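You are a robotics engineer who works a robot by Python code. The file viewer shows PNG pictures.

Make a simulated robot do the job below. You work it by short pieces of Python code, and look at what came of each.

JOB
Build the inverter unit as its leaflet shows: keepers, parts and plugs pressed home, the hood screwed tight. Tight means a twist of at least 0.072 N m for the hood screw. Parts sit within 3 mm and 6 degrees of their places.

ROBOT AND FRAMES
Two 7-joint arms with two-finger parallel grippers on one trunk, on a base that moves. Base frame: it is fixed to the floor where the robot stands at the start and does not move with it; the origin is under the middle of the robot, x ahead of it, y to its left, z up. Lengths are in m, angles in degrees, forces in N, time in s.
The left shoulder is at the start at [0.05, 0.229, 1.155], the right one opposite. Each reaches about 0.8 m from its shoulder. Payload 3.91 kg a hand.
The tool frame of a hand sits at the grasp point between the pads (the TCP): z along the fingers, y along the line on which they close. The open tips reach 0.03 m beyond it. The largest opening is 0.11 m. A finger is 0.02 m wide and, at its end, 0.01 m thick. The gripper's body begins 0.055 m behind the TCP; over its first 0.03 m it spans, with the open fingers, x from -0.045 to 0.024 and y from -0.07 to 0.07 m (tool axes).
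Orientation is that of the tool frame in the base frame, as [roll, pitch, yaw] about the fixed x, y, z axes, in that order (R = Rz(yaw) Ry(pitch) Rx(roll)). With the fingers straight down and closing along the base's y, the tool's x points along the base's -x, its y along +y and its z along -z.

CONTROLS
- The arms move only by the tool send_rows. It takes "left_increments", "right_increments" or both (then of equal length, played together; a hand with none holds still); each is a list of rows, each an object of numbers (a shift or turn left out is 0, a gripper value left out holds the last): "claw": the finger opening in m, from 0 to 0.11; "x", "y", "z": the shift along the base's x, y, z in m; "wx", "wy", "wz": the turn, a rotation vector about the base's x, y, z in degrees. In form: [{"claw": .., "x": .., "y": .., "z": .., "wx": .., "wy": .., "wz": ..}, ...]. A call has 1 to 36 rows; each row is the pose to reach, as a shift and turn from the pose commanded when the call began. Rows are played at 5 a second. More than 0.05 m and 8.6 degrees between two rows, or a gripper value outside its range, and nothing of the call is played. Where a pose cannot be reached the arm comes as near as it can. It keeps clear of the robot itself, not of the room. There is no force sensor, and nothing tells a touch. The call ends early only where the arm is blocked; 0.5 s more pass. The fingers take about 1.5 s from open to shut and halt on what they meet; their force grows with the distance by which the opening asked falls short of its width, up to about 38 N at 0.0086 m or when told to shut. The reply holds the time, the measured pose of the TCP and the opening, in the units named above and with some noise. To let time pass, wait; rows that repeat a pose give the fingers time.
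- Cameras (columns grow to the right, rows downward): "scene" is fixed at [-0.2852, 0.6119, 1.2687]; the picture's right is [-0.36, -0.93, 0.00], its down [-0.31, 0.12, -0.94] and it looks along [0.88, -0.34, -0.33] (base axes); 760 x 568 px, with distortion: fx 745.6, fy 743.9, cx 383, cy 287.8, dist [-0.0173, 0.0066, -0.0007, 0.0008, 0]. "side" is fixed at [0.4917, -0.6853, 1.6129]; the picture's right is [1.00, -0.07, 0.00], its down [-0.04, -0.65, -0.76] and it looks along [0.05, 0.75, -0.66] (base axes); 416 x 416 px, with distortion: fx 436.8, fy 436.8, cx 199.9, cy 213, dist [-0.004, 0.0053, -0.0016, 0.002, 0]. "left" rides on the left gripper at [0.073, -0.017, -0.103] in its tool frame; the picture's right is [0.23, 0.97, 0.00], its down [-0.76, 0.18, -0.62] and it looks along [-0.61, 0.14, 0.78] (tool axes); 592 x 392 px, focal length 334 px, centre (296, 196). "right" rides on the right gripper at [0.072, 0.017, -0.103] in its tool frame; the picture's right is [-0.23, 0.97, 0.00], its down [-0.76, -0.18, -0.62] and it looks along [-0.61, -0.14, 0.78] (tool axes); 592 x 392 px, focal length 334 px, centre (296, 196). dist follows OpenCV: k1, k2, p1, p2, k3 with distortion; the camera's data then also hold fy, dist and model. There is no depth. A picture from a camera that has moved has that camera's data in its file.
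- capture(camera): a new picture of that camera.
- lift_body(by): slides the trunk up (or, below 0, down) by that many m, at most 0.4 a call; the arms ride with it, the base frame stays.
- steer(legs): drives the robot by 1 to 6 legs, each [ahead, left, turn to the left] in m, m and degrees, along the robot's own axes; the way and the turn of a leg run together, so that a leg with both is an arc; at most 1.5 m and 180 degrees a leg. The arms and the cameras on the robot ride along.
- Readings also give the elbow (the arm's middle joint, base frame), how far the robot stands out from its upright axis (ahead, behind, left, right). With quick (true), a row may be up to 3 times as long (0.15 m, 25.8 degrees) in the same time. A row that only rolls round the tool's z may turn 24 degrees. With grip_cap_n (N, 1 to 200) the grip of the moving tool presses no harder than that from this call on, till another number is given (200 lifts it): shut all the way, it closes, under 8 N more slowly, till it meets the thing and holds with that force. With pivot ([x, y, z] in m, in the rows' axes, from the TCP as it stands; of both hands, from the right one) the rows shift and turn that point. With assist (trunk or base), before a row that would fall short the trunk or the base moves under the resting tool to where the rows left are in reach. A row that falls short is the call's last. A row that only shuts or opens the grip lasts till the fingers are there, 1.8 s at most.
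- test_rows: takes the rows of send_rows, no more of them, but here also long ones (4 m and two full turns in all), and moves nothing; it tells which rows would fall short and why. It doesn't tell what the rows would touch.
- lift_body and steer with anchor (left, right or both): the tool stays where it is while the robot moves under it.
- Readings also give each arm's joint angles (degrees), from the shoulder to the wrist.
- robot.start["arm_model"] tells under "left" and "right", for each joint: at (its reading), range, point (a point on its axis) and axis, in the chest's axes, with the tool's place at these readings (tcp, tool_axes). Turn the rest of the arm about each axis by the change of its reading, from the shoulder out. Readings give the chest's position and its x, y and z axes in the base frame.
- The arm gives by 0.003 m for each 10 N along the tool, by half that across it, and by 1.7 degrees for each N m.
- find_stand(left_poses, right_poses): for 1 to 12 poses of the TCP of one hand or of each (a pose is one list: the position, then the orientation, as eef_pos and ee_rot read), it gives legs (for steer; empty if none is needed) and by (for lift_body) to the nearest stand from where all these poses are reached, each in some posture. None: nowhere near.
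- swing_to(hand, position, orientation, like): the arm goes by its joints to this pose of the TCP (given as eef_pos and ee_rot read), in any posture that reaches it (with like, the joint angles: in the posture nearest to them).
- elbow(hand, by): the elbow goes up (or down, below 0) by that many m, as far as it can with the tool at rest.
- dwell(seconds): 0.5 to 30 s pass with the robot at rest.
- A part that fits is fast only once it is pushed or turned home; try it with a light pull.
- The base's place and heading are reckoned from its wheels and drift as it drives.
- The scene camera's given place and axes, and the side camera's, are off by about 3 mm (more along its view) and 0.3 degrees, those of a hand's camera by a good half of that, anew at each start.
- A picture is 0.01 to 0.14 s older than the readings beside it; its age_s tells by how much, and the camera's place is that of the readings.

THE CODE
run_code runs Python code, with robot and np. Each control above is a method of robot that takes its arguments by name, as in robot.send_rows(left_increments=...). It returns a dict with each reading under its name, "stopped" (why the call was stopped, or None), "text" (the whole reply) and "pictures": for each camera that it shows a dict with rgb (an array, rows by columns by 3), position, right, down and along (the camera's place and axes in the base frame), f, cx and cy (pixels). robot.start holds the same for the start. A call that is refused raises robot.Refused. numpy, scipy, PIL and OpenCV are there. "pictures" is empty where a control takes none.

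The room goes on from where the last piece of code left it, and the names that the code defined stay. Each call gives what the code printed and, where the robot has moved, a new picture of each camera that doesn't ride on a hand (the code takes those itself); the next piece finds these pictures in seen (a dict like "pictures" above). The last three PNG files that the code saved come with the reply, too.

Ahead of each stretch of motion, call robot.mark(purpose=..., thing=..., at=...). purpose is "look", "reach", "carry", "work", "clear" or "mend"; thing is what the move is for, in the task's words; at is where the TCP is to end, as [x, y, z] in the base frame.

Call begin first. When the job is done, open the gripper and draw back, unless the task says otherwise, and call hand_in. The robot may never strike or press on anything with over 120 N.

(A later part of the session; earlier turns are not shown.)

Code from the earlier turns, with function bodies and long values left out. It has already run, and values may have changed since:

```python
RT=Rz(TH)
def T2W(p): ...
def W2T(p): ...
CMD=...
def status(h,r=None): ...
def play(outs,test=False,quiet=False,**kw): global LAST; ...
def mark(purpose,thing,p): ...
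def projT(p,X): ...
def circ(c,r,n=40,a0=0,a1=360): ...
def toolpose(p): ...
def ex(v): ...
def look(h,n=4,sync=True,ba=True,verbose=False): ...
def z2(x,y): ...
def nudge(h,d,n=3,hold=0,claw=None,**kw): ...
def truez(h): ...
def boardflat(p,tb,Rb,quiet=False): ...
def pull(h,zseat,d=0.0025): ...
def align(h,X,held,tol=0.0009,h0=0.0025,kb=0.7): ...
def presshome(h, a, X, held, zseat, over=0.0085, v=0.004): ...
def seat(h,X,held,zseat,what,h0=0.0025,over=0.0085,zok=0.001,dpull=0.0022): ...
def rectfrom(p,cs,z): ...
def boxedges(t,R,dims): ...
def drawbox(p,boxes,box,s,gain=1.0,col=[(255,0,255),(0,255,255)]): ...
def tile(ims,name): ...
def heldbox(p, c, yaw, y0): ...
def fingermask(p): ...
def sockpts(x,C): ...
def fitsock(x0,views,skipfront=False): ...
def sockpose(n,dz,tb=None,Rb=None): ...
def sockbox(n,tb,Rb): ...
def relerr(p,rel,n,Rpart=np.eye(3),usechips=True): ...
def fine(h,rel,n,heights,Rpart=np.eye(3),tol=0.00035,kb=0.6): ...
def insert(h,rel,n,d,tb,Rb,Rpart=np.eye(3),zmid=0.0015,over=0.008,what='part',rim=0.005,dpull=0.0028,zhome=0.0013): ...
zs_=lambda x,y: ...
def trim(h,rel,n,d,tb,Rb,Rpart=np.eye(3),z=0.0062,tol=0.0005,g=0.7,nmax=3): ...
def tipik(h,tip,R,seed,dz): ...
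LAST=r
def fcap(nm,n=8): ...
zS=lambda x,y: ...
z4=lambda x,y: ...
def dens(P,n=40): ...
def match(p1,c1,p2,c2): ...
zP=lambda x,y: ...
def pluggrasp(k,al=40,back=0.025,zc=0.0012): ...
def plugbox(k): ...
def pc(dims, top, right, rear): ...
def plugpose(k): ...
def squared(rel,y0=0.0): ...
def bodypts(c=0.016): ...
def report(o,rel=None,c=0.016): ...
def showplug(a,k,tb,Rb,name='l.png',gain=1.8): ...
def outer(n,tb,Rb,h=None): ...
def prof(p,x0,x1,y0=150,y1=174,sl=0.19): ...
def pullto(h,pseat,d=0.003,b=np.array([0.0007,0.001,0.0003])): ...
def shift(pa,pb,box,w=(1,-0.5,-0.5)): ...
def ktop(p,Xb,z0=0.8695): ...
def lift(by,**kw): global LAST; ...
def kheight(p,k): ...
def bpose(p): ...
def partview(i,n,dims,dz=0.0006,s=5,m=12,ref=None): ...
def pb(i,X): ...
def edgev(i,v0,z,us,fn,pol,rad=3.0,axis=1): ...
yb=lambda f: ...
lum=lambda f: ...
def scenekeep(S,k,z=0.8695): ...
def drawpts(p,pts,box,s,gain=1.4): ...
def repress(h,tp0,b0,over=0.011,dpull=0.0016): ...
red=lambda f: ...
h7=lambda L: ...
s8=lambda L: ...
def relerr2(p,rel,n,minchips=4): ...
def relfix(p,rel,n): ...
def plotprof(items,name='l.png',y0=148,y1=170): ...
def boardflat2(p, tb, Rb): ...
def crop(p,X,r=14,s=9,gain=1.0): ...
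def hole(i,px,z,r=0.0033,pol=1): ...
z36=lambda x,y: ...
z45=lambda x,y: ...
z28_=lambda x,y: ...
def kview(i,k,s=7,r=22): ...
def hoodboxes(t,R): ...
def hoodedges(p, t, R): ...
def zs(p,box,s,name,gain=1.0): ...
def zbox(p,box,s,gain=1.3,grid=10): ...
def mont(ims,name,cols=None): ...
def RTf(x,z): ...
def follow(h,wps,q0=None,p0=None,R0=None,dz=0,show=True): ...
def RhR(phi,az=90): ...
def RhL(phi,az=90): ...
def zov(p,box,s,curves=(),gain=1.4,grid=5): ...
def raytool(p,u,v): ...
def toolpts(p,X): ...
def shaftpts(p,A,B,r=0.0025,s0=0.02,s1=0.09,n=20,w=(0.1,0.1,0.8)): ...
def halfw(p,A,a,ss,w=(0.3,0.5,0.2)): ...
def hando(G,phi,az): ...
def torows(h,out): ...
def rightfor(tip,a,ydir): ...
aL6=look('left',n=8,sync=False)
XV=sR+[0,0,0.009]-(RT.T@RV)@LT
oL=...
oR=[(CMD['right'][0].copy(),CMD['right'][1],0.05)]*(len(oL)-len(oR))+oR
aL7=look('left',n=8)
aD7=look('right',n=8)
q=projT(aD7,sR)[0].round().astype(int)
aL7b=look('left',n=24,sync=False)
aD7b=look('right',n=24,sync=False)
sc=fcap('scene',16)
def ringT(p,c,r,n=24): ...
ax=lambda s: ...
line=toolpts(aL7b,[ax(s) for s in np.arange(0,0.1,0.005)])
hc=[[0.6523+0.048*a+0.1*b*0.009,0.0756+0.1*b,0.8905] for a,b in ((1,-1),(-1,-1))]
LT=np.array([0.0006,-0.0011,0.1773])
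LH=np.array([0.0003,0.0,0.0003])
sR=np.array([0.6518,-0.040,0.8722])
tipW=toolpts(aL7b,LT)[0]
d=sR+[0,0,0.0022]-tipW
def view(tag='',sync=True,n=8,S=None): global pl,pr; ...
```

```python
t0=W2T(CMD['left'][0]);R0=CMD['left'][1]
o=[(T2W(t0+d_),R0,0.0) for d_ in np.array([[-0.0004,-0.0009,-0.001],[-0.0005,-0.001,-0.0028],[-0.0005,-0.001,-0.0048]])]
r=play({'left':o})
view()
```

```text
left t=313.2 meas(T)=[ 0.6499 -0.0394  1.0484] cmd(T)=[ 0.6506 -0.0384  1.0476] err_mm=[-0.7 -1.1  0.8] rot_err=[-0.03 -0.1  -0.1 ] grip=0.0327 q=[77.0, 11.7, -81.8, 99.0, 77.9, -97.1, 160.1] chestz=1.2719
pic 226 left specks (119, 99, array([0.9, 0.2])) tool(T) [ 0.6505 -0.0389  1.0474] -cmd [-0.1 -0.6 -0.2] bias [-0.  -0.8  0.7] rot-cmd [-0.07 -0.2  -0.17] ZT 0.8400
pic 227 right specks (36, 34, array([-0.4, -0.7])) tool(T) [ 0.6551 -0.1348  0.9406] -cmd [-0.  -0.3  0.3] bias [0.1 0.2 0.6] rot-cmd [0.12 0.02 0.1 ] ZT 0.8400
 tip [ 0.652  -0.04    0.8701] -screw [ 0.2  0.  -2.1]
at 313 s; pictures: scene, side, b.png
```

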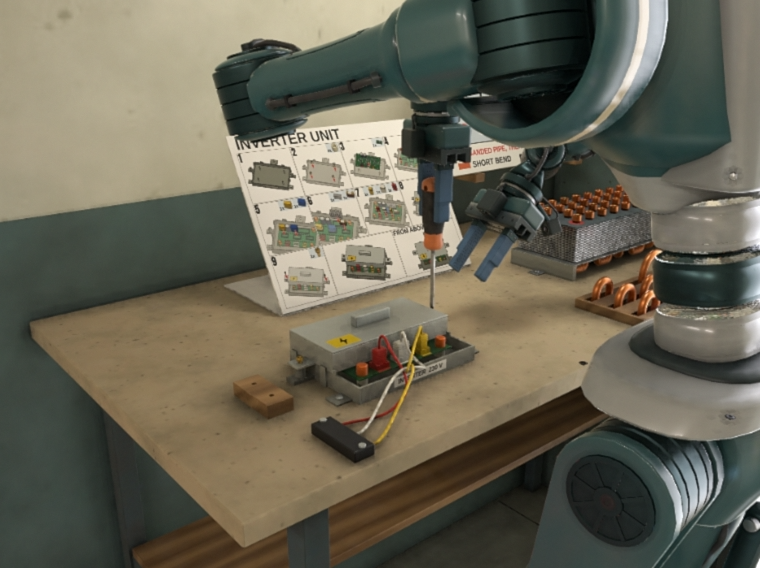

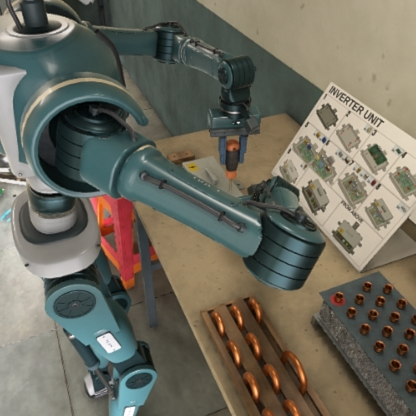

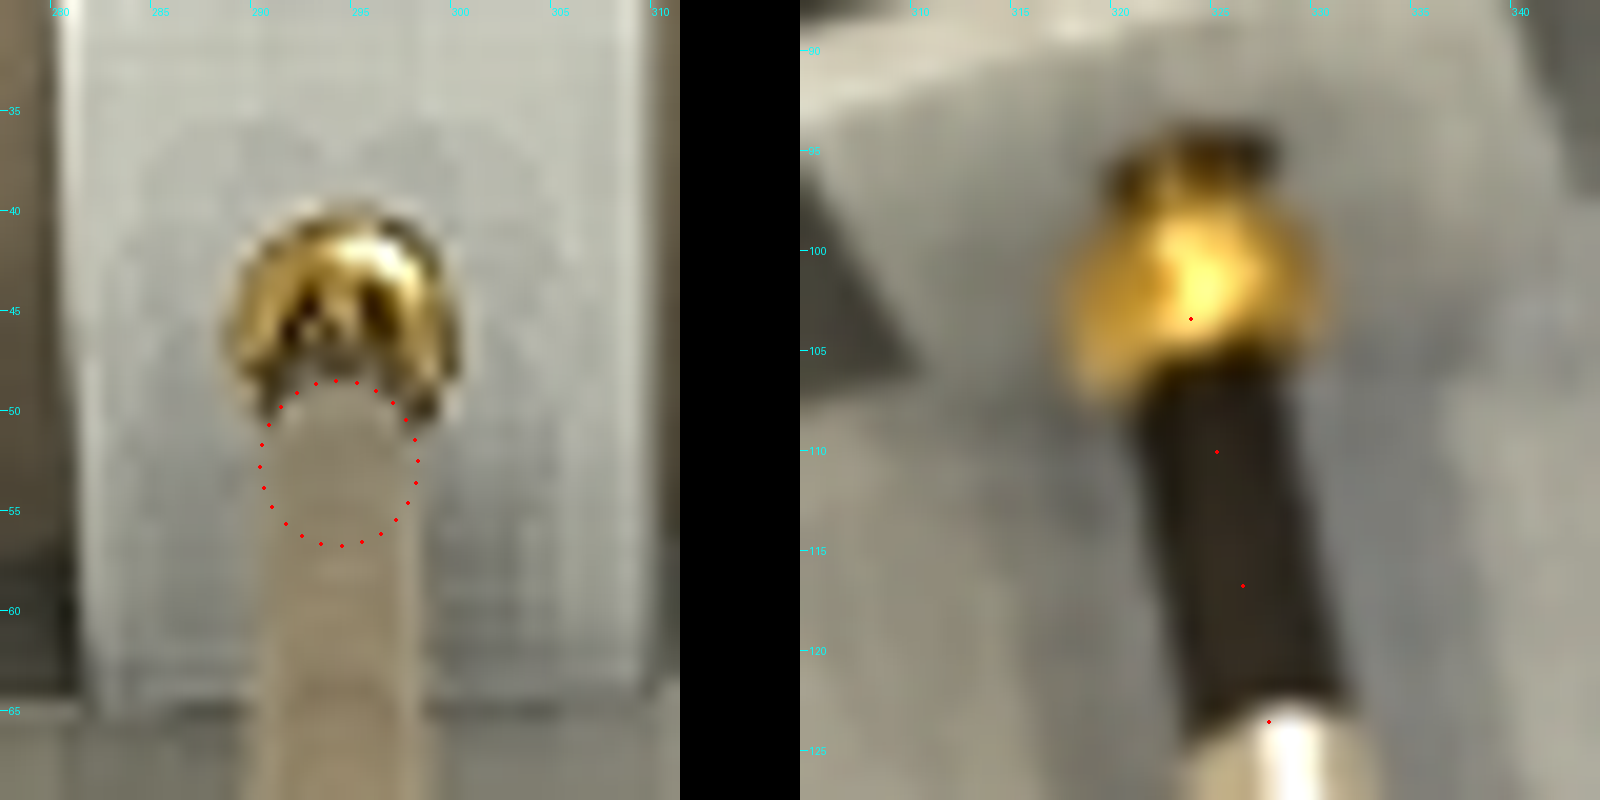

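```python
pr0,pl0=pr,pl
r=nudge('left',[-0.0001,0,-0.0032],n=3)
view(sync=False)
print('shaft',shift(pr0,pr,(320,117,337,133),w=(0.3,0.5,0.2)),'head',shift(pr0,pr,(315,96,333,106),w=(1,0,-1)),'in hand',shift(pl0,pl,(270,80,325,110)))
```

```text
left t=314.2 meas(T)=[ 0.651  -0.0384  1.0459] cmd(T)=[ 0.6504 -0.0389  1.0442] err_mm=[0.5 0.5 1.7] rot_err=[-0.32 -0.02 -0.2 ] grip=0.0326 q=[76.7, 11.9, -81.8, 98.9, 77.9, -96.9, 159.8] chestz=1.2719
pic 228 left specks (115, 100, array([-0. ,  0.1])) tool(T) [ 0.6508 -0.0382  1.0462] -cmd [0.4 0.7 2. ] bias [ 0.3 -0.   2.7] rot-cmd [-0.31 -0.08 -0.21] ZT 0.8400
pic 229 right specks (35, 35, array([-0.4, -0.7])) tool(T) [ 0.6548 -0.1348  0.9406] -cmd [-0.4 -0.3  0.3] bias [-0.2  0.2  0.6] rot-cmd [ 0.12 -0.02  0.09] ZT 0.8400
 tip [ 0.6519 -0.04    0.8689] -screw [ 0.1 -0.  -3.3]
shaft [-0.48 -1.55] head [-0.36 -0.16] in hand [0.02 0.01]
at 314 s; pictures: scene, side, b.png
```

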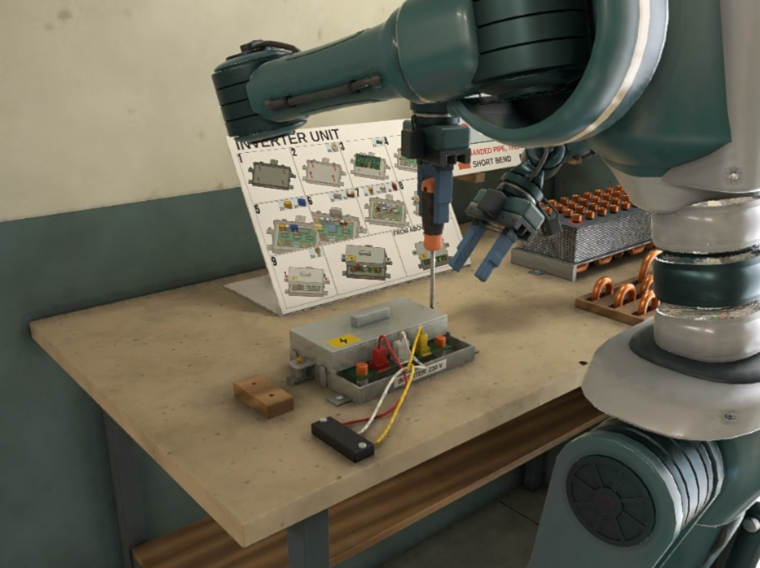

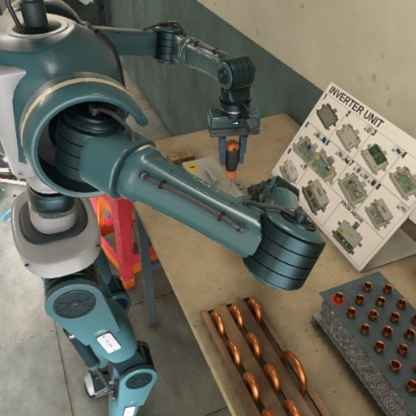

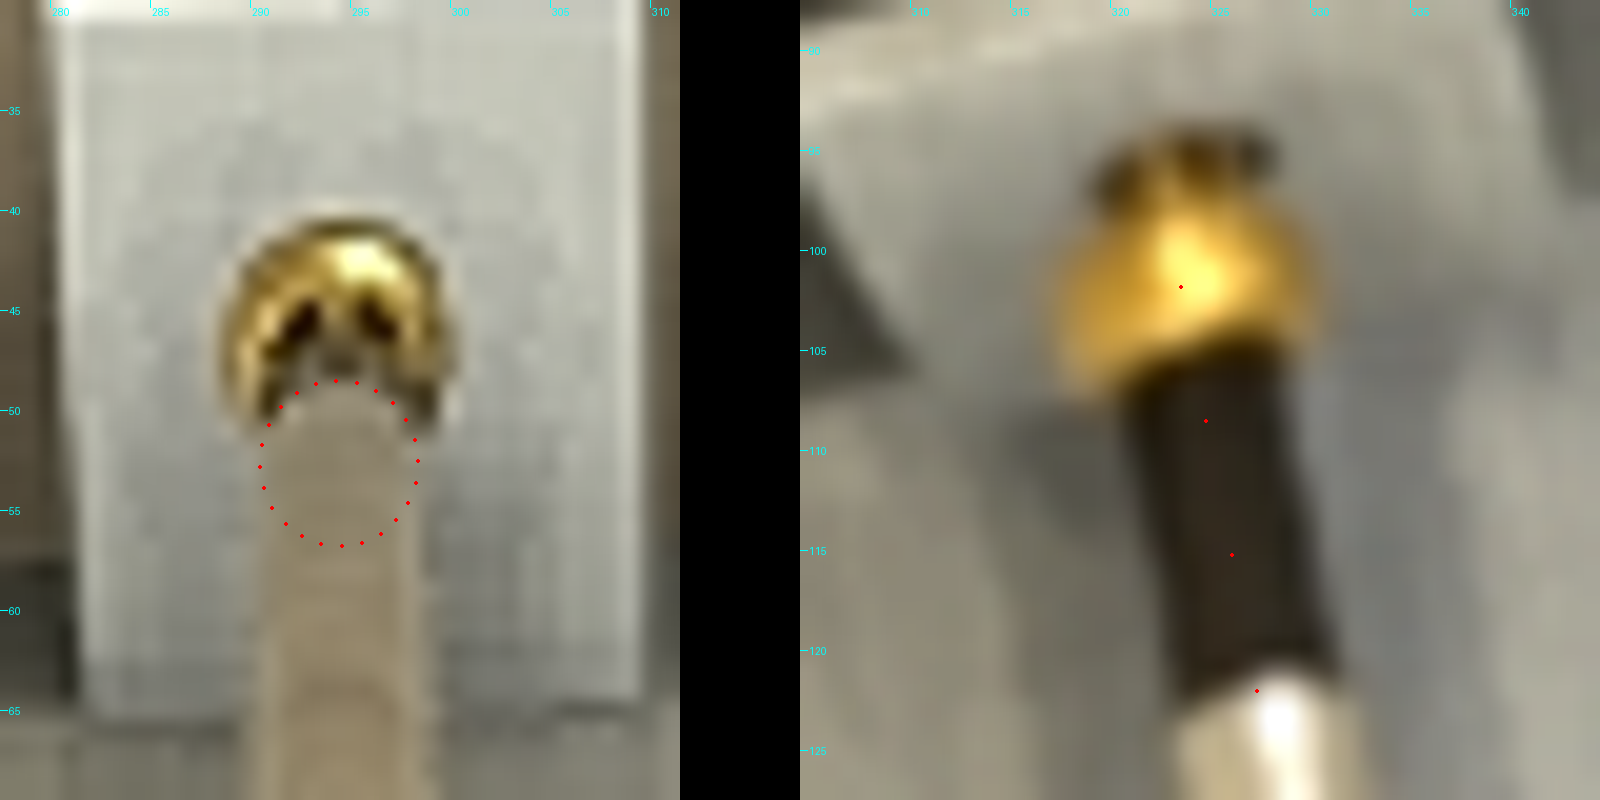

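```python
def prof(N):
    t=np.arange(1,N+1)/N
    if N>2:
        a=min(0.5,1.5/N); vm=1/(1-a)
        t=np.where(t<a,vm*t*t/(2*a),np.where(t>1-a,1-vm*(1-t)**2/(2*a),vm*(t-a/2)))
    return t
def rollrows(seq,test=False):
    # seq: list of (tip shift in T, turn about the vertical in degrees), both from the present command
    global LAST
    h='left'; P=CMD[h][1]@LT; out=[];rows=[]
    for dT,ang in seq:
        dW=RT@np.array(dT,float); Rn=ex(np.radians([0,0,ang])); pos=CMD[h][0]+P+dW-Rn@P
        out.append((pos,Rn@CMD[h][1],CMD[h][2])); d=pos-CMD[h][0]
        rows.append({k:round(float(v),6) for k,v in dict(x=d[0],y=d[1],z=d[2],wz=ang).items()})
    if test: print(robot.test_rows(left_increments=rows)['text']); return
    try:
        r=robot.send_rows(left_increments=rows); mode='plain'
    except robot.Refused as e:
        print('refused:',str(e)[:200]); r=robot.send_rows(left_increments=rows,quick=True); mode='quick'
    LAST=r; CMD[h]=[out[-1][0].copy(),out[-1][1].copy(),out[-1][2]]
    extra=[l for l in r['text'].split('\n') if l.split(':')[0] not in r]
    if r['stopped'] or extra: print('STOPPED:',r['stopped'],extra)
    print(mode,status(h)); return r
seq=[([0,0,-0.001*t],-270*t) for t in prof(14)]
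print(np.diff([0]+[s[1] for s in seq]).round(1))
rollrows(seq,test=True)
prS,plS=pr,pl
r=rollrows(seq)
view(sync=False)
print('shaft',shift(prS,pr,(320,117,337,133),w=(0.3,0.5,0.2)),'head',shift(prS,pr,(315,96,333,106),w=(1,0,-1)),'in hand',shift(plS,pl,(270,80,325,110)))
```

```text
[ -7.2 -19.8 -21.6 -21.6 -21.6 -21.6 -21.6 -21.6 -21.6 -21.6 -21.6 -21.6 -19.8  -7.2]
every row is in reach
plain left t=317.5 meas(T)=[ 0.648  -0.041   1.0459] cmd(T)=[ 0.6505 -0.0407  1.0432] err_mm=[-2.5 -0.3  2.7] rot_err=[-0.15 -0.17 -0.5 ] grip=0.0326 q=[86.8, 11.7, -92.4, 98.5, 86.3, -87.4, -109.0] chestz=1.2681
pic 230 left specks (74, 61, array([0.2, 0.6])) tool(T) [ 0.6505 -0.0408  1.0457] -cmd [ 0.  -0.1  2.5] bias [-0.  -0.8  3.1] rot-cmd [-0.06 -0.16 -0.61] ZT 0.8400
pic 231 right specks (33, 33, array([0.5, 0.4])) tool(T) [ 0.6544 -0.1348  0.9409] -cmd [-0.7 -0.3  0.6] bias [-0.6  0.2  0.9] rot-cmd [ 0.14 -0.08  0.07] ZT 0.8400
 tip [ 0.6518 -0.0401  0.8684] -screw [ 0.  -0.1 -3.8]
shaft [-0.54 -1.39] head [-0.57 -1.05] in hand [ 0.2  -0.17]
at 318 s; pictures: scene, side, b.png
```

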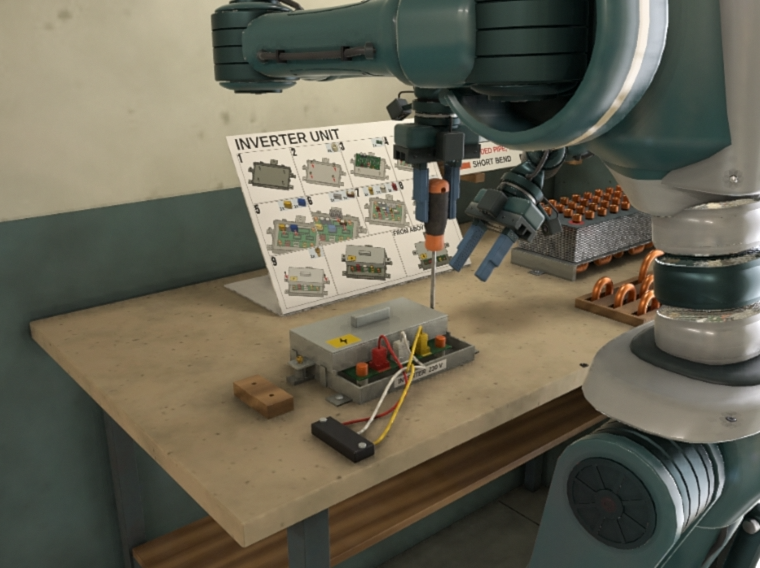

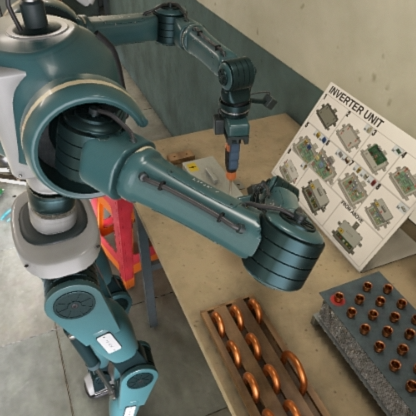

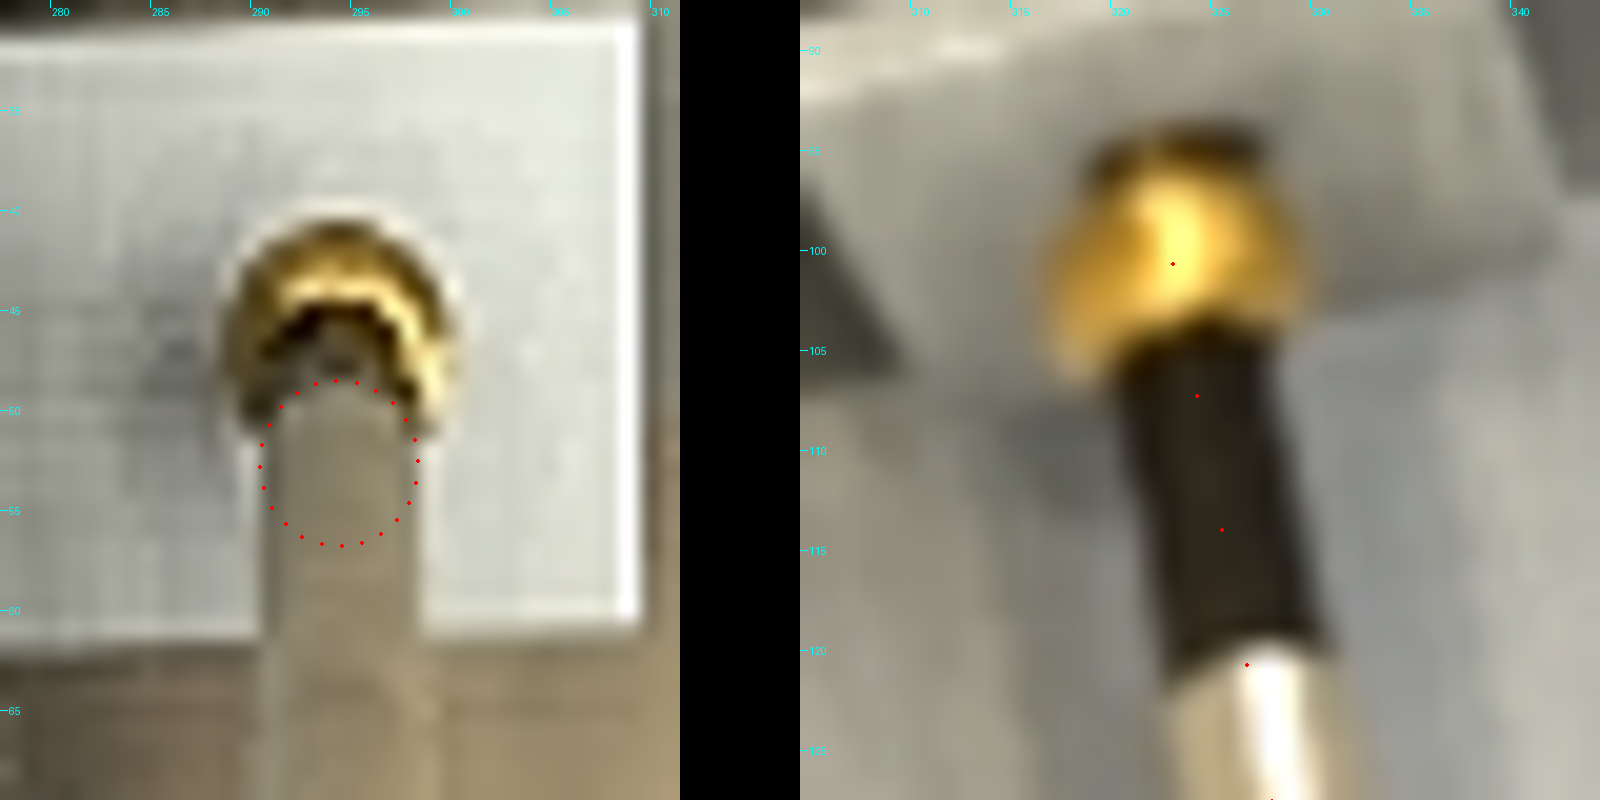

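```python
def headz(p,p0=None):
    # advance (mm) of head and shaft in the right camera against the ear, from the reference picture
    p0=p0 or prS
    e=shift(p0,p,(298,78,346,92),w=(0.3,0.5,0.2)); s=shift(p0,p,(318,114,337,133),w=(0.3,0.5,0.2))
    q=projT(p0,np.array([sR,sR-[0,0,0.001]])); k=q[1]-q[0]
    return e.round(2),round(float((s-e)@k/(k@k)),2)
print(headz(pr))
TURN={'R':270}
def rewind(up=0.0085,back=0.002,lat=(0,0)):
    seq=[([0,0,up*0.45],0),([0,0,up*0.9],0)]
    P=prof(14)
    for i,t in enumerate(P):
        z=up-(back*max(0,(i-10))/3)
        seq.append(([lat[0]*t,lat[1]*t,z],270*t))
    return seq
rollrows(rewind(),test=True)
r=rollrows(rewind())
sR=np.array([0.6517,-0.0401,0.8715])
view(sync=False)
```

```text
(array([-0.49, -0.47]), 0.67)
every row is in reach
plain left t=321.3 meas(T)=[ 0.6488 -0.0385  1.0488] cmd(T)=[ 0.6504 -0.0389  1.0497] err_mm=[-1.6  0.4 -0.9] rot_err=[-0.17  0.15 -0.4 ] grip=0.0326 q=[79.0, 12.0, -83.6, 98.9, 80.1, -95.4, 160.0] chestz=1.2702
pic 232 left specks (106, 98, array([0.5, 0.5])) tool(T) [ 0.6502 -0.0386  1.0493] -cmd [-0.3  0.3 -0.5] bias [-0.3 -0.4  0.2] rot-cmd [-0.21  0.14 -0.45] ZT 0.8400
pic 233 right specks (37, 37, array([0.5, 0.4])) tool(T) [ 0.6549 -0.1348  0.9407] -cmd [-0.3 -0.3  0.4] bias [-0.1  0.2  0.7] rot-cmd [ 0.15 -0.05  0.08] ZT 0.8400
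 tip [ 0.6506 -0.0401  0.872 ] -screw [-1.1 -0.   0.5]
at 321 s; pictures: scene, side, b.png
```

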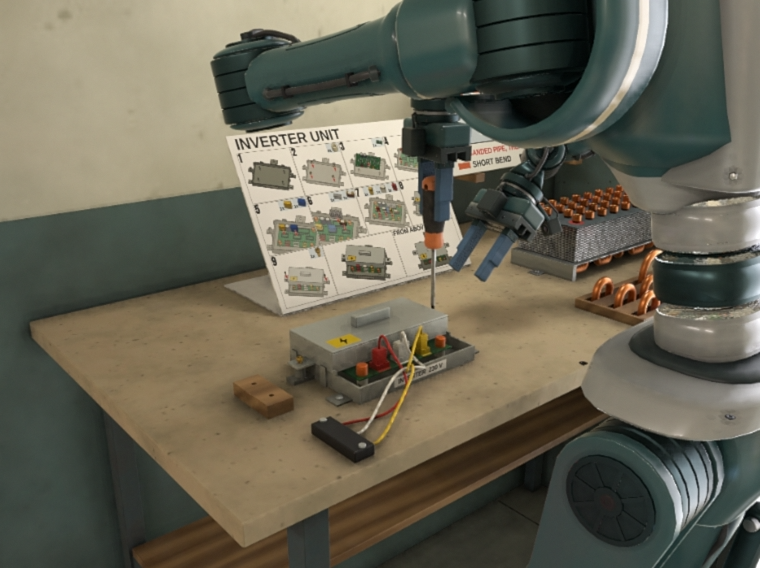

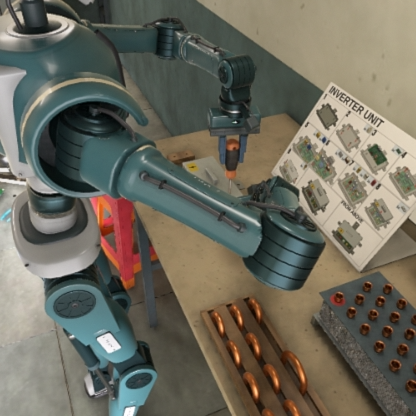

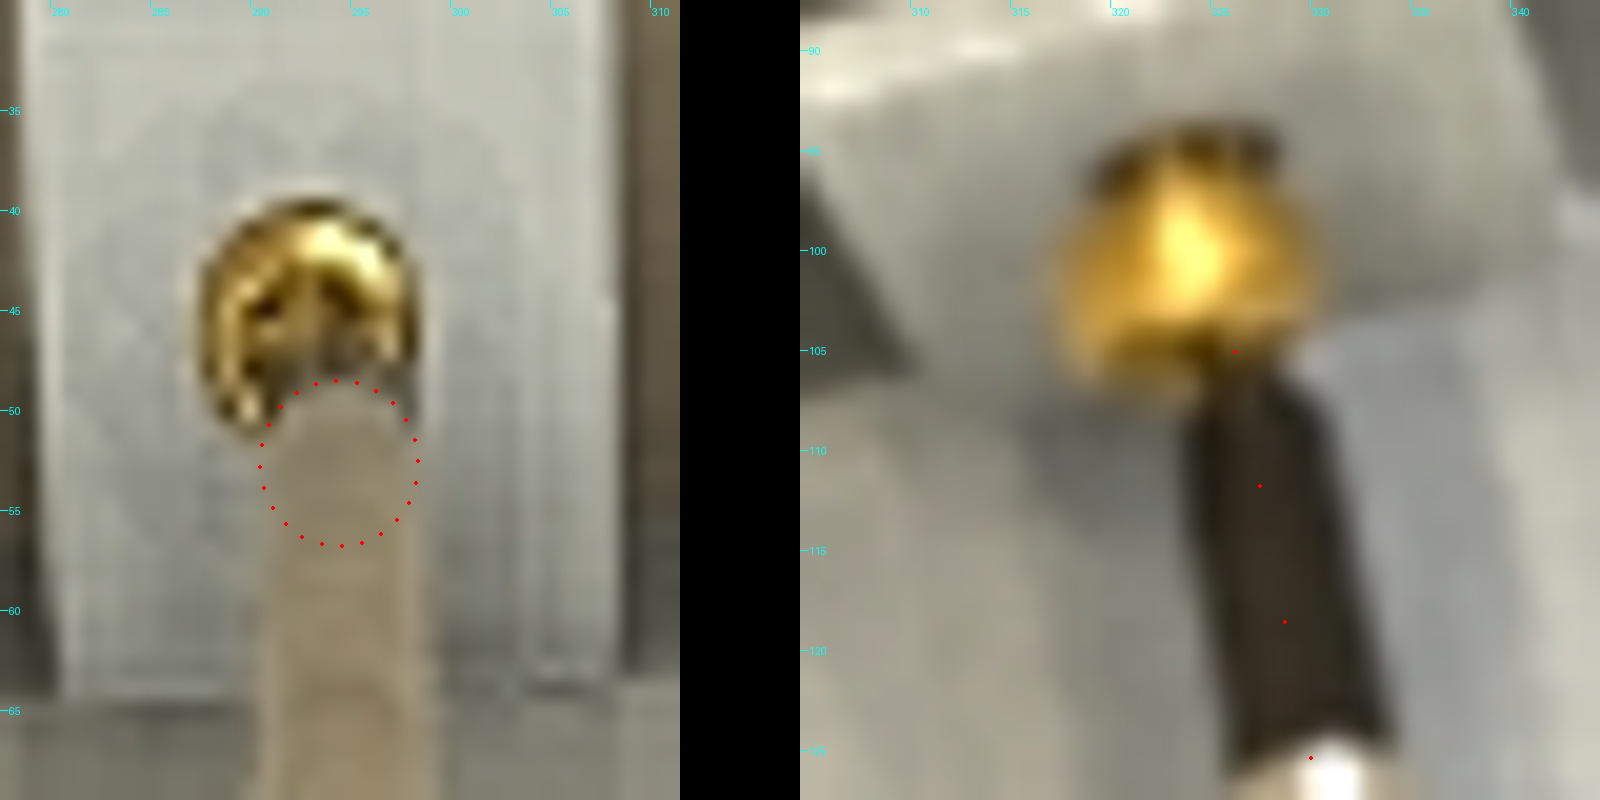

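```python
def seat(lat,dz):
    return [([lat[0],lat[1],dz*0.2],0),([lat[0],lat[1],dz*0.6],0),([lat[0],lat[1],dz],0)]
def stroke(ang=270,feed=0.00065,N=14):
    return [([0,0,-feed*t],-ang*t) for t in prof(N)]
r=rollrows(seat((0.0008,0),-0.0065))
view('seated',sync=False); print(headz(pr))
tipW=toolpts(pl,LT)[0]
if sR[2]-tipW[2]>0.0026:
    r=rollrows(stroke()); TURN['R']+=270
    view('after',sync=False); print(TURN,headz(pr))
```

```text
plain left t=322.3 meas(T)=[ 0.6521 -0.0375  1.0458] cmd(T)=[ 0.6512 -0.0389  1.0432] err_mm=[0.9 1.5 2.6] rot_err=[-0.17  0.15 -0.4 ] grip=0.0326 q=[78.6, 12.0, -83.9, 98.4, 79.7, -95.1, 159.7] chestz=1.2703
pic 234 left specks (109, 99, array([-1. , -0.7])) tool(T) [ 0.6515 -0.0384  1.0457] -cmd [0.3 0.5 2.5] bias [ 0.2 -0.2  3.2] rot-cmd [-0.25  0.14 -0.41] ZT 0.8400
pic 235 right specks (34, 34, array([0.5, 0.4])) tool(T) [ 0.6544 -0.1348  0.9407] -cmd [-0.7 -0.3  0.4] bias [-0.6  0.2  0.7] rot-cmd [ 0.14 -0.06  0.07] ZT 0.8400
seated tip [ 0.652  -0.04    0.8684] -screw [ 0.3  0.1 -3.1]
(array([-0.34, -0.24]), 0.61)
plain left t=325.4 meas(T)=[ 0.6507 -0.0404  1.0447] cmd(T)=[ 0.6513 -0.0407  1.0426] err_mm=[-0.6  0.2  2.1] rot_err=[-0.1   0.03 -0.3 ] grip=0.0326 q=[87.3, 11.8, -93.0, 98.4, 86.8, -86.7, -108.7] chestz=1.2688
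pic 236 left specks (79, 64, array([-0.6, -0.4])) tool(T) [ 0.651  -0.0406  1.0449] -cmd [-0.2  0.1  2.3] bias [-0.3 -0.6  3. ] rot-cmd [-0.12  0.02 -0.17] ZT 0.8400
pic 237 right specks (34, 34, array([1.3, 1.1])) tool(T) [ 0.6544 -0.135   0.9409] -cmd [-0.7 -0.5  0.6] bias [-0.6  0.   0.9] rot-cmd [ 0.19 -0.08  0.08] ZT 0.8399
after tip [ 0.6518 -0.04    0.8676] -screw [ 0.1  0.1 -3.9]
{'R': 540} (array([-0.35, -0.53]), 1.37)
at 325 s; pictures: scene, side, b.png
```

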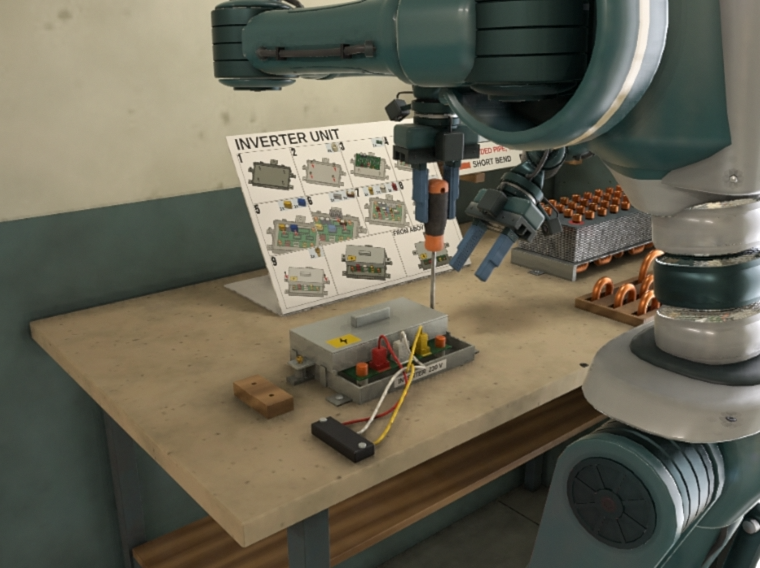

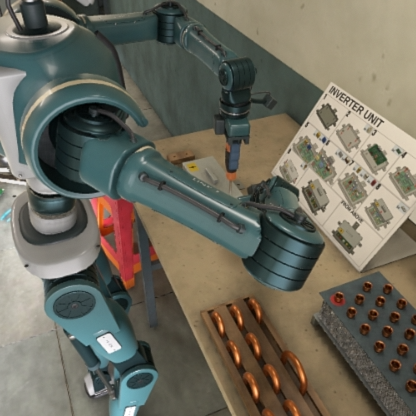

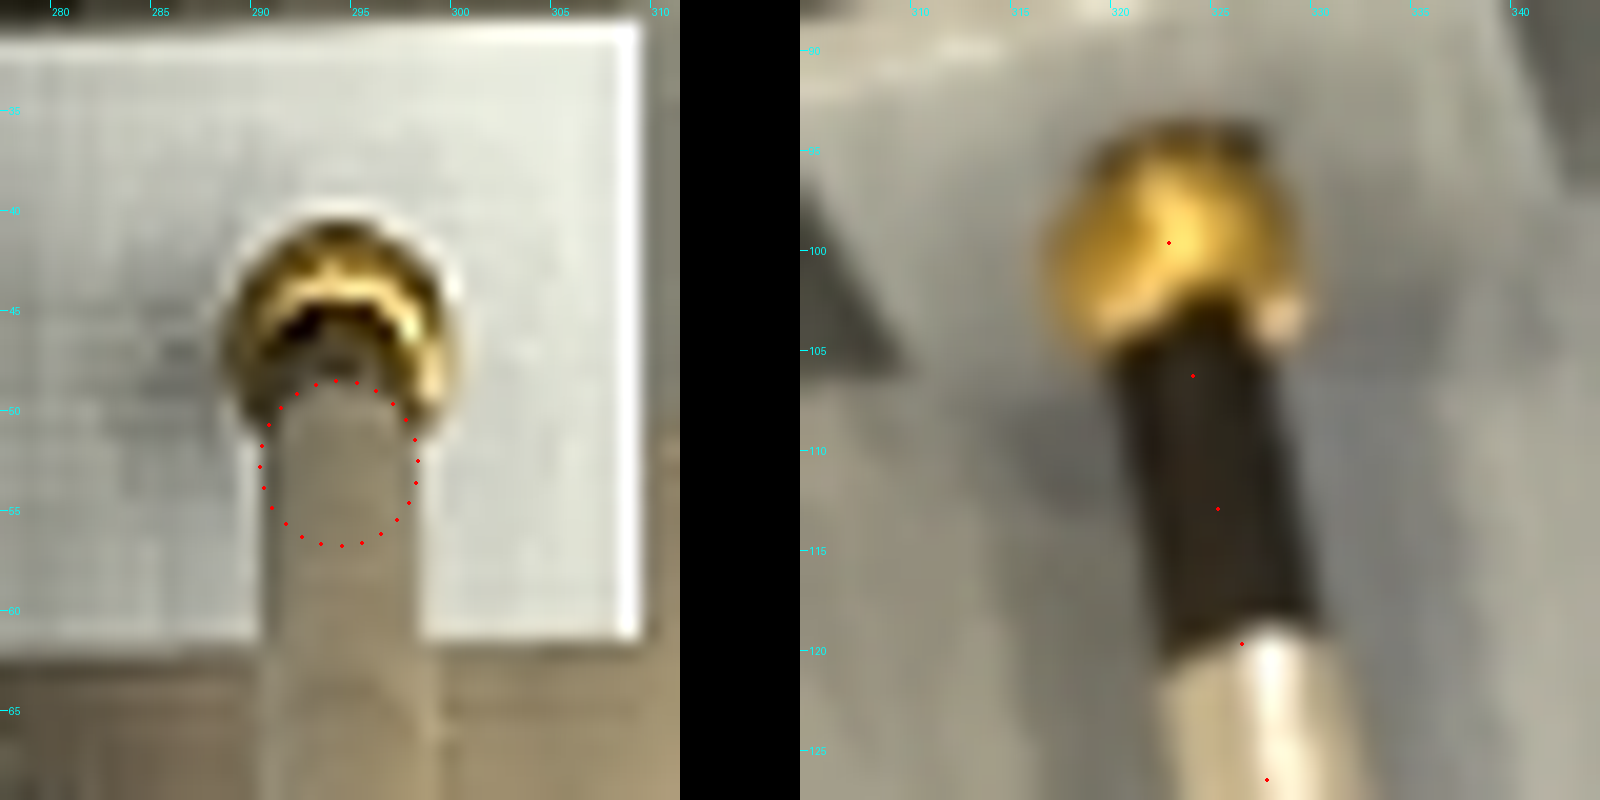

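```python
def reseat(up=0.0085,extra=0.0,lat=(0,0)):
    s=rewind(up,0.0025,lat)
    return s+[([lat[0],lat[1],up*0.38-extra*0.4],270),([lat[0],lat[1],-extra],270)]
ZTIP=toolpts(pl,LT)[0][2]
def cycle(name,extra=0.0,feed=0.00072,ang=270,N=14,hz=True,lat=(0,0)):
    global ZTIP
    rollrows(reseat(extra=extra,lat=lat))
    view('seated',sync=False); z=toolpts(pl,LT)[0][2]
    if hz: print(headz(pr))
    if z-ZTIP>0.0007: print('NOT SEATED',z-ZTIP); return False
    rollrows(stroke(ang,feed,N)); TURN[name]+=ang
    view('after',sync=False); ZTIP=toolpts(pl,LT)[0][2]
    print(TURN,headz(pr) if hz else '','in hand',shift(plS,pl,(270,80,325,110)))
    return True
ok=cycle('R')
if ok: ok=cycle('R')
```

```text
plain left t=329.3 meas(T)=[ 0.6512 -0.037   1.0455] cmd(T)=[ 0.6512 -0.0389  1.0426] err_mm=[0.  1.9 2.9] rot_err=[0.  0.  0.2] grip=0.0326 q=[80.0, 11.9, -85.9, 98.4, 80.7, -93.3, 160.6] chestz=1.2727
pic 238 left specks (109, 100, array([-0.7, -1. ])) tool(T) [ 0.6511 -0.039   1.0451] -cmd [-0.1 -0.1  2.5] bias [-0.2 -0.8  3.2] rot-cmd [-0.07 -0.01  0.09] ZT 0.8400
pic 239 right specks (34, 34, array([1.3, 1.3])) tool(T) [ 0.6542 -0.1347  0.9407] -cmd [-0.9 -0.2  0.4] bias [-0.8  0.3  0.7] rot-cmd [ 0.16 -0.05  0.08] ZT 0.8399
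seated tip [ 0.652  -0.0401  0.8678] -screw [ 0.3  0.  -3.7]
(array([-0.67, -0.27]), 1.14)
plain left t=332.5 meas(T)=[ 0.6506 -0.0404  1.0441] cmd(T)=[ 0.6513 -0.0407  1.0418] err_mm=[-0.7  0.3  2.3] rot_err=[-0.14  0.25 -0.2 ] grip=0.0326 q=[87.0, 11.8, -93.2, 98.1, 86.8, -86.5, -109.1] chestz=1.2708
pic 240 left specks (72, 60, array([-0.2, -0.2])) tool(T) [ 0.6517 -0.0405  1.0443] -cmd [0.4 0.2 2.4] bias [ 0.4 -0.5  3.1] rot-cmd [-0.17  0.24 -0.21] ZT 0.8399
pic 241 right specks (36, 36, array([1.3, 1.1])) tool(T) [ 0.6541 -0.1347  0.9405] -cmd [-1.  -0.2  0.2] bias [-0.9  0.3  0.5] rot-cmd [ 0.16 -0.04  0.1 ] ZT 0.8399
after tip [ 0.6518 -0.0401  0.867 ] -screw [ 0.1  0.  -4.5]
{'R': 810} (array([-0.95, -0.02]), 1.92) in hand [ 0.25 -0.13]
plain left t=336.3 meas(T)=[ 0.651  -0.0385  1.0442] cmd(T)=[ 0.6512 -0.0389  1.0418] err_mm=[-0.2  0.5  2.4] rot_err=[-0.26  0.17  0.1 ] grip=0.0326 q=[81.8, 12.2, -88.0, 98.4, 82.3, -91.2, 160.6] chestz=1.2725
pic 242 left specks (114, 104, array([-0.1,  0.2])) tool(T) [ 0.6516 -0.0386  1.0445] -cmd [0.4 0.3 2.6] bias [ 0.3 -0.4  3.3] rot-cmd [-0.23  0.16 -0.  ] ZT 0.8399
pic 243 right specks (34, 33, array([1.3, 0.9])) tool(T) [ 0.6543 -0.1347  0.9404] -cmd [-0.9 -0.2  0.1] bias [-0.7  0.3  0.4] rot-cmd [ 0.15 -0.    0.1 ] ZT 0.8399
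seated tip [ 0.652  -0.0402  0.8672] -screw [ 0.3 -0.1 -4.3]
(array([-0.62,  0.08]), 1.92)
plain left t=339.5 meas(T)=[ 0.6498 -0.0394  1.0447] cmd(T)=[ 0.6513 -0.0407  1.0411] err_mm=[-1.5  1.3  3.6] rot_err=[-0.12 -0.07 -0.6 ] grip=0.0326 q=[89.0, 11.6, -94.6, 98.4, 88.3, -85.3, -109.1] chestz=1.2656
pic 244 left specks (75, 58, array([ 0.2, -0.7])) tool(T) [ 0.6508 -0.0405  1.0439] -cmd [-0.4  0.2  2.8] bias [-0.5 -0.5  3.5] rot-cmd [-0.09 -0.08 -0.64] ZT 0.8399
pic 245 right specks (35, 35, array([1.3, 1.1])) tool(T) [ 0.654  -0.1347  0.941 ] -cmd [-1.1 -0.2  0.7] bias [-1.   0.3  1. ] rot-cmd [ 0.14 -0.07  0.09] ZT 0.8399
after tip [ 0.652  -0.0399  0.8666] -screw [ 0.3  0.2 -4.9]
{'R': 1080} (array([-1.12, -0.63]), 2.61) in hand [ 0.29 -0.09]
at 340 s; pictures: scene, side, b.png
```

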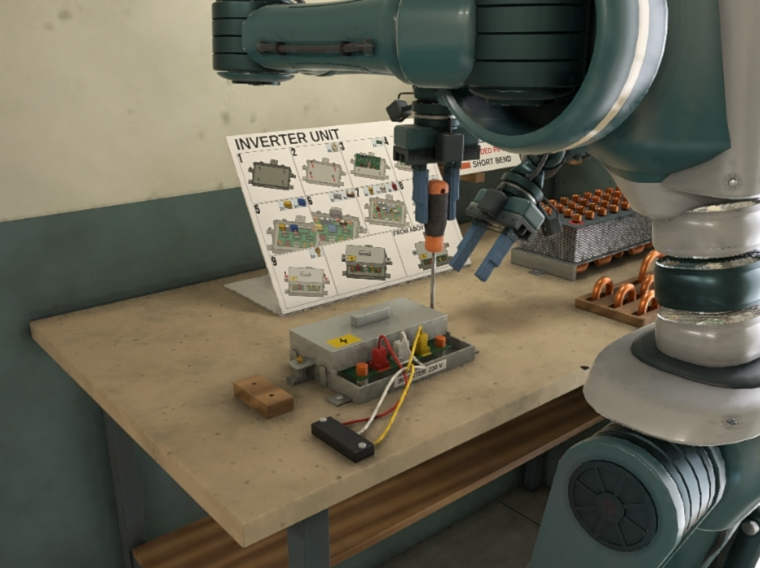

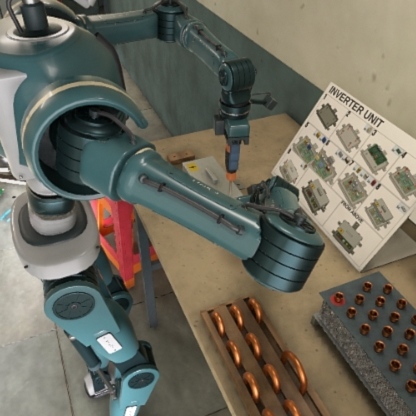

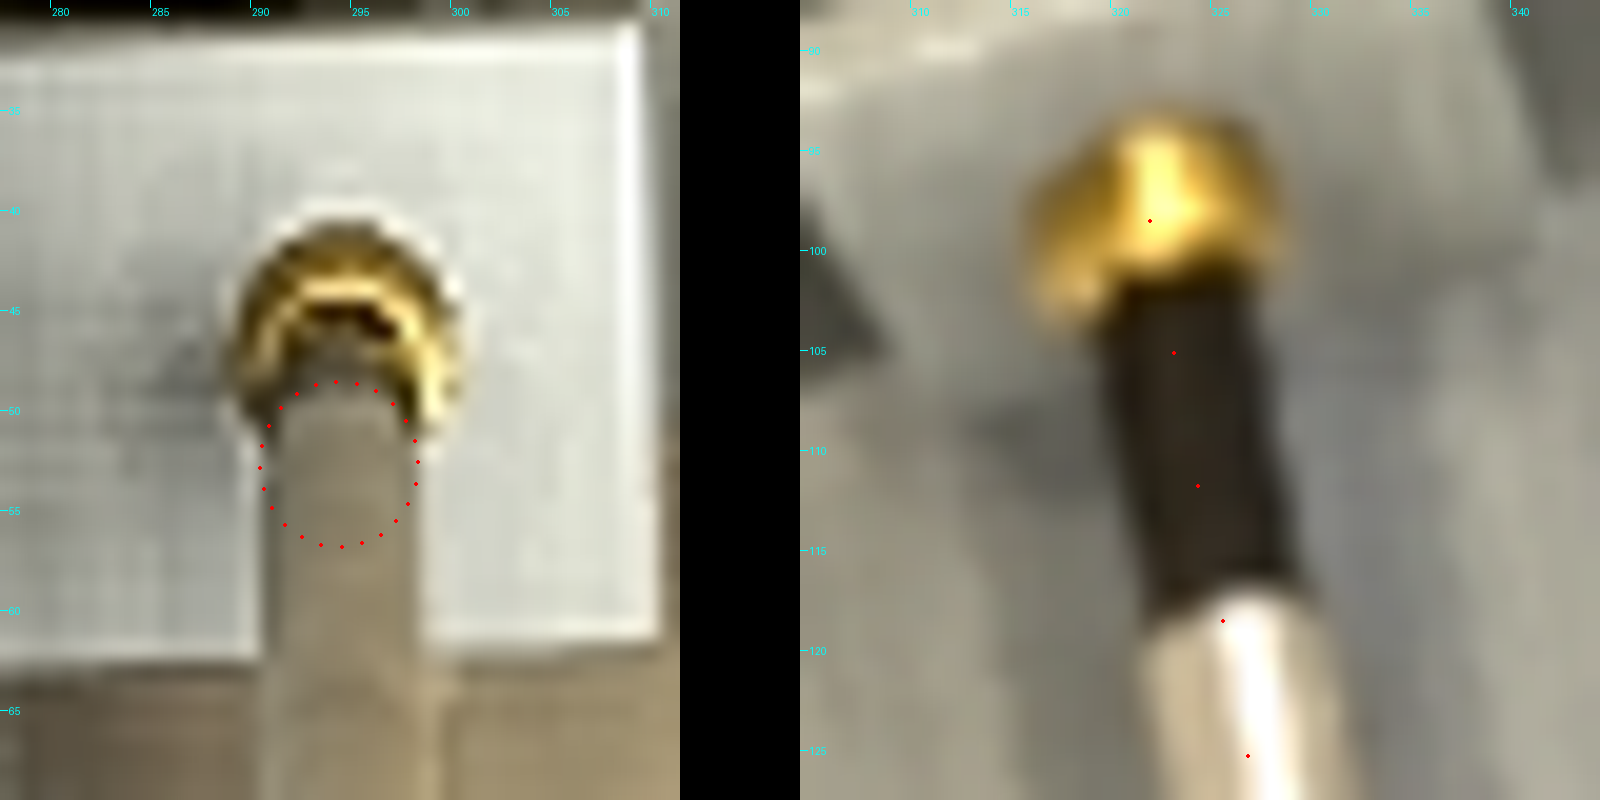

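```python
ok=cycle('R',feed=0.0006)
if ok: ok=cycle('R',feed=0.0006)
```

```text
plain left t=343.4 meas(T)=[ 0.6524 -0.0386  1.0441] cmd(T)=[ 0.6512 -0.0389  1.0411] err_mm=[1.2 0.3 3. ] rot_err=[-0.14  0.25 -0.3 ] grip=0.0326 q=[87.3, 12.2, -91.9, 98.3, 87.4, -87.8, 160.5] chestz=1.2599
pic 246 left specks (109, 100, array([-0.5,  0.2])) tool(T) [ 0.652  -0.0387  1.0439] -cmd [0.8 0.2 2.8] bias [ 0.8 -0.6  3.5] rot-cmd [-0.19  0.28 -0.39] ZT 0.8399
pic 247 right specks (33, 33, array([1.3, 1.1])) tool(T) [ 0.6541 -0.1349  0.9408] -cmd [-1.  -0.4  0.5] bias [-0.9  0.1  0.8] rot-cmd [ 0.16 -0.06  0.08] ZT 0.8399
seated tip [ 0.6521 -0.0402  0.8666] -screw [ 0.4 -0.1 -4.9]
(array([-0.83, -0.34]), 2.49)
plain left t=346.6 meas(T)=[ 0.6505 -0.0411  1.0427] cmd(T)=[ 0.6513 -0.0407  1.0405] err_mm=[-0.7 -0.5  2.2] rot_err=[ 0.  -0.  -0.4] grip=0.0326 q=[89.5, 11.6, -94.1, 98.3, 89.0, -85.9, -109.0] chestz=1.2586
pic 248 left specks (70, 60, array([-0.9, -0.3])) tool(T) [ 0.6511 -0.0408  1.0432] -cmd [-0.1 -0.1  2.6] bias [-0.2 -0.9  3.3] rot-cmd [-0.01  0.02 -0.45] ZT 0.8399
pic 249 right specks (33, 33, array([1.2, 1. ])) tool(T) [ 0.6539 -0.135   0.9406] -cmd [-1.3 -0.4  0.3] bias [-1.1  0.   0.6] rot-cmd [ 0.2  -0.05  0.1 ] ZT 0.8398
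after tip [ 0.652  -0.0399  0.8659] -screw [ 0.3  0.2 -5.6]
{'R': 1350} (array([-1.04, -0.14]), 3.18) in hand [ 0.3  -0.05]
plain left t=350.3 meas(T)=[ 0.6505 -0.0384  1.0433] cmd(T)=[ 0.6512 -0.0389  1.0405] err_mm=[-0.8  0.6  2.8] rot_err=[-0.1   0.03 -0.5 ] grip=0.0326 q=[88.4, 12.1, -93.8, 98.7, 87.9, -86.0, 161.0] chestz=1.2643
pic 250 left specks (110, 101, array([-0.1, -0.5])) tool(T) [ 0.6511 -0.0389  1.0433] -cmd [-0.1 -0.   2.8] bias [-0.1 -0.8  3.4] rot-cmd [-0.16 -0.01 -0.41] ZT 0.8398
pic 251 right specks (34, 34, array([1.1, 0.8])) tool(T) [ 0.6544 -0.135   0.9404] -cmd [-0.7 -0.5  0.1] bias [-0.6  0.   0.4] rot-cmd [ 0.19 -0.03  0.1 ] ZT 0.8398
seated tip [ 0.652  -0.0403  0.866 ] -screw [ 0.3 -0.2 -5.5]
(array([-0.27,  0.08]), 3.13)
plain left t=353.5 meas(T)=[ 0.6506 -0.0405  1.0421] cmd(T)=[ 0.6513 -0.0407  1.0399] err_mm=[-0.7  0.2  2.2] rot_err=[-0.02 -0.1   1.8 ] grip=0.033 q=[90.1, 11.7, -94.8, 98.5, 89.3, -85.2, -106.8] chestz=1.2587
pic 252 left specks (75, 60, array([-0.5,  0.7])) tool(T) [ 0.6517 -0.0401  1.0426] -cmd [0.4 0.6 2.7] bias [ 0.4 -0.2  3.4] rot-cmd [-0.01 -0.04  1.79] ZT 0.8398
pic 253 right specks (34, 34, array([1.1, 0.9])) tool(T) [ 0.6541 -0.135   0.9406] -cmd [-1.  -0.5  0.3] bias [-0.9  0.   0.6] rot-cmd [ 0.15 -0.05  0.08] ZT 0.8398
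after tip [ 0.6526 -0.0392  0.8653] -screw [ 0.9  0.9 -6.2]
{'R': 1620} (array([-0.69, -0.29]), 3.11) in hand [0.78 1.49]
at 354 s; pictures: scene, side, b.png
```

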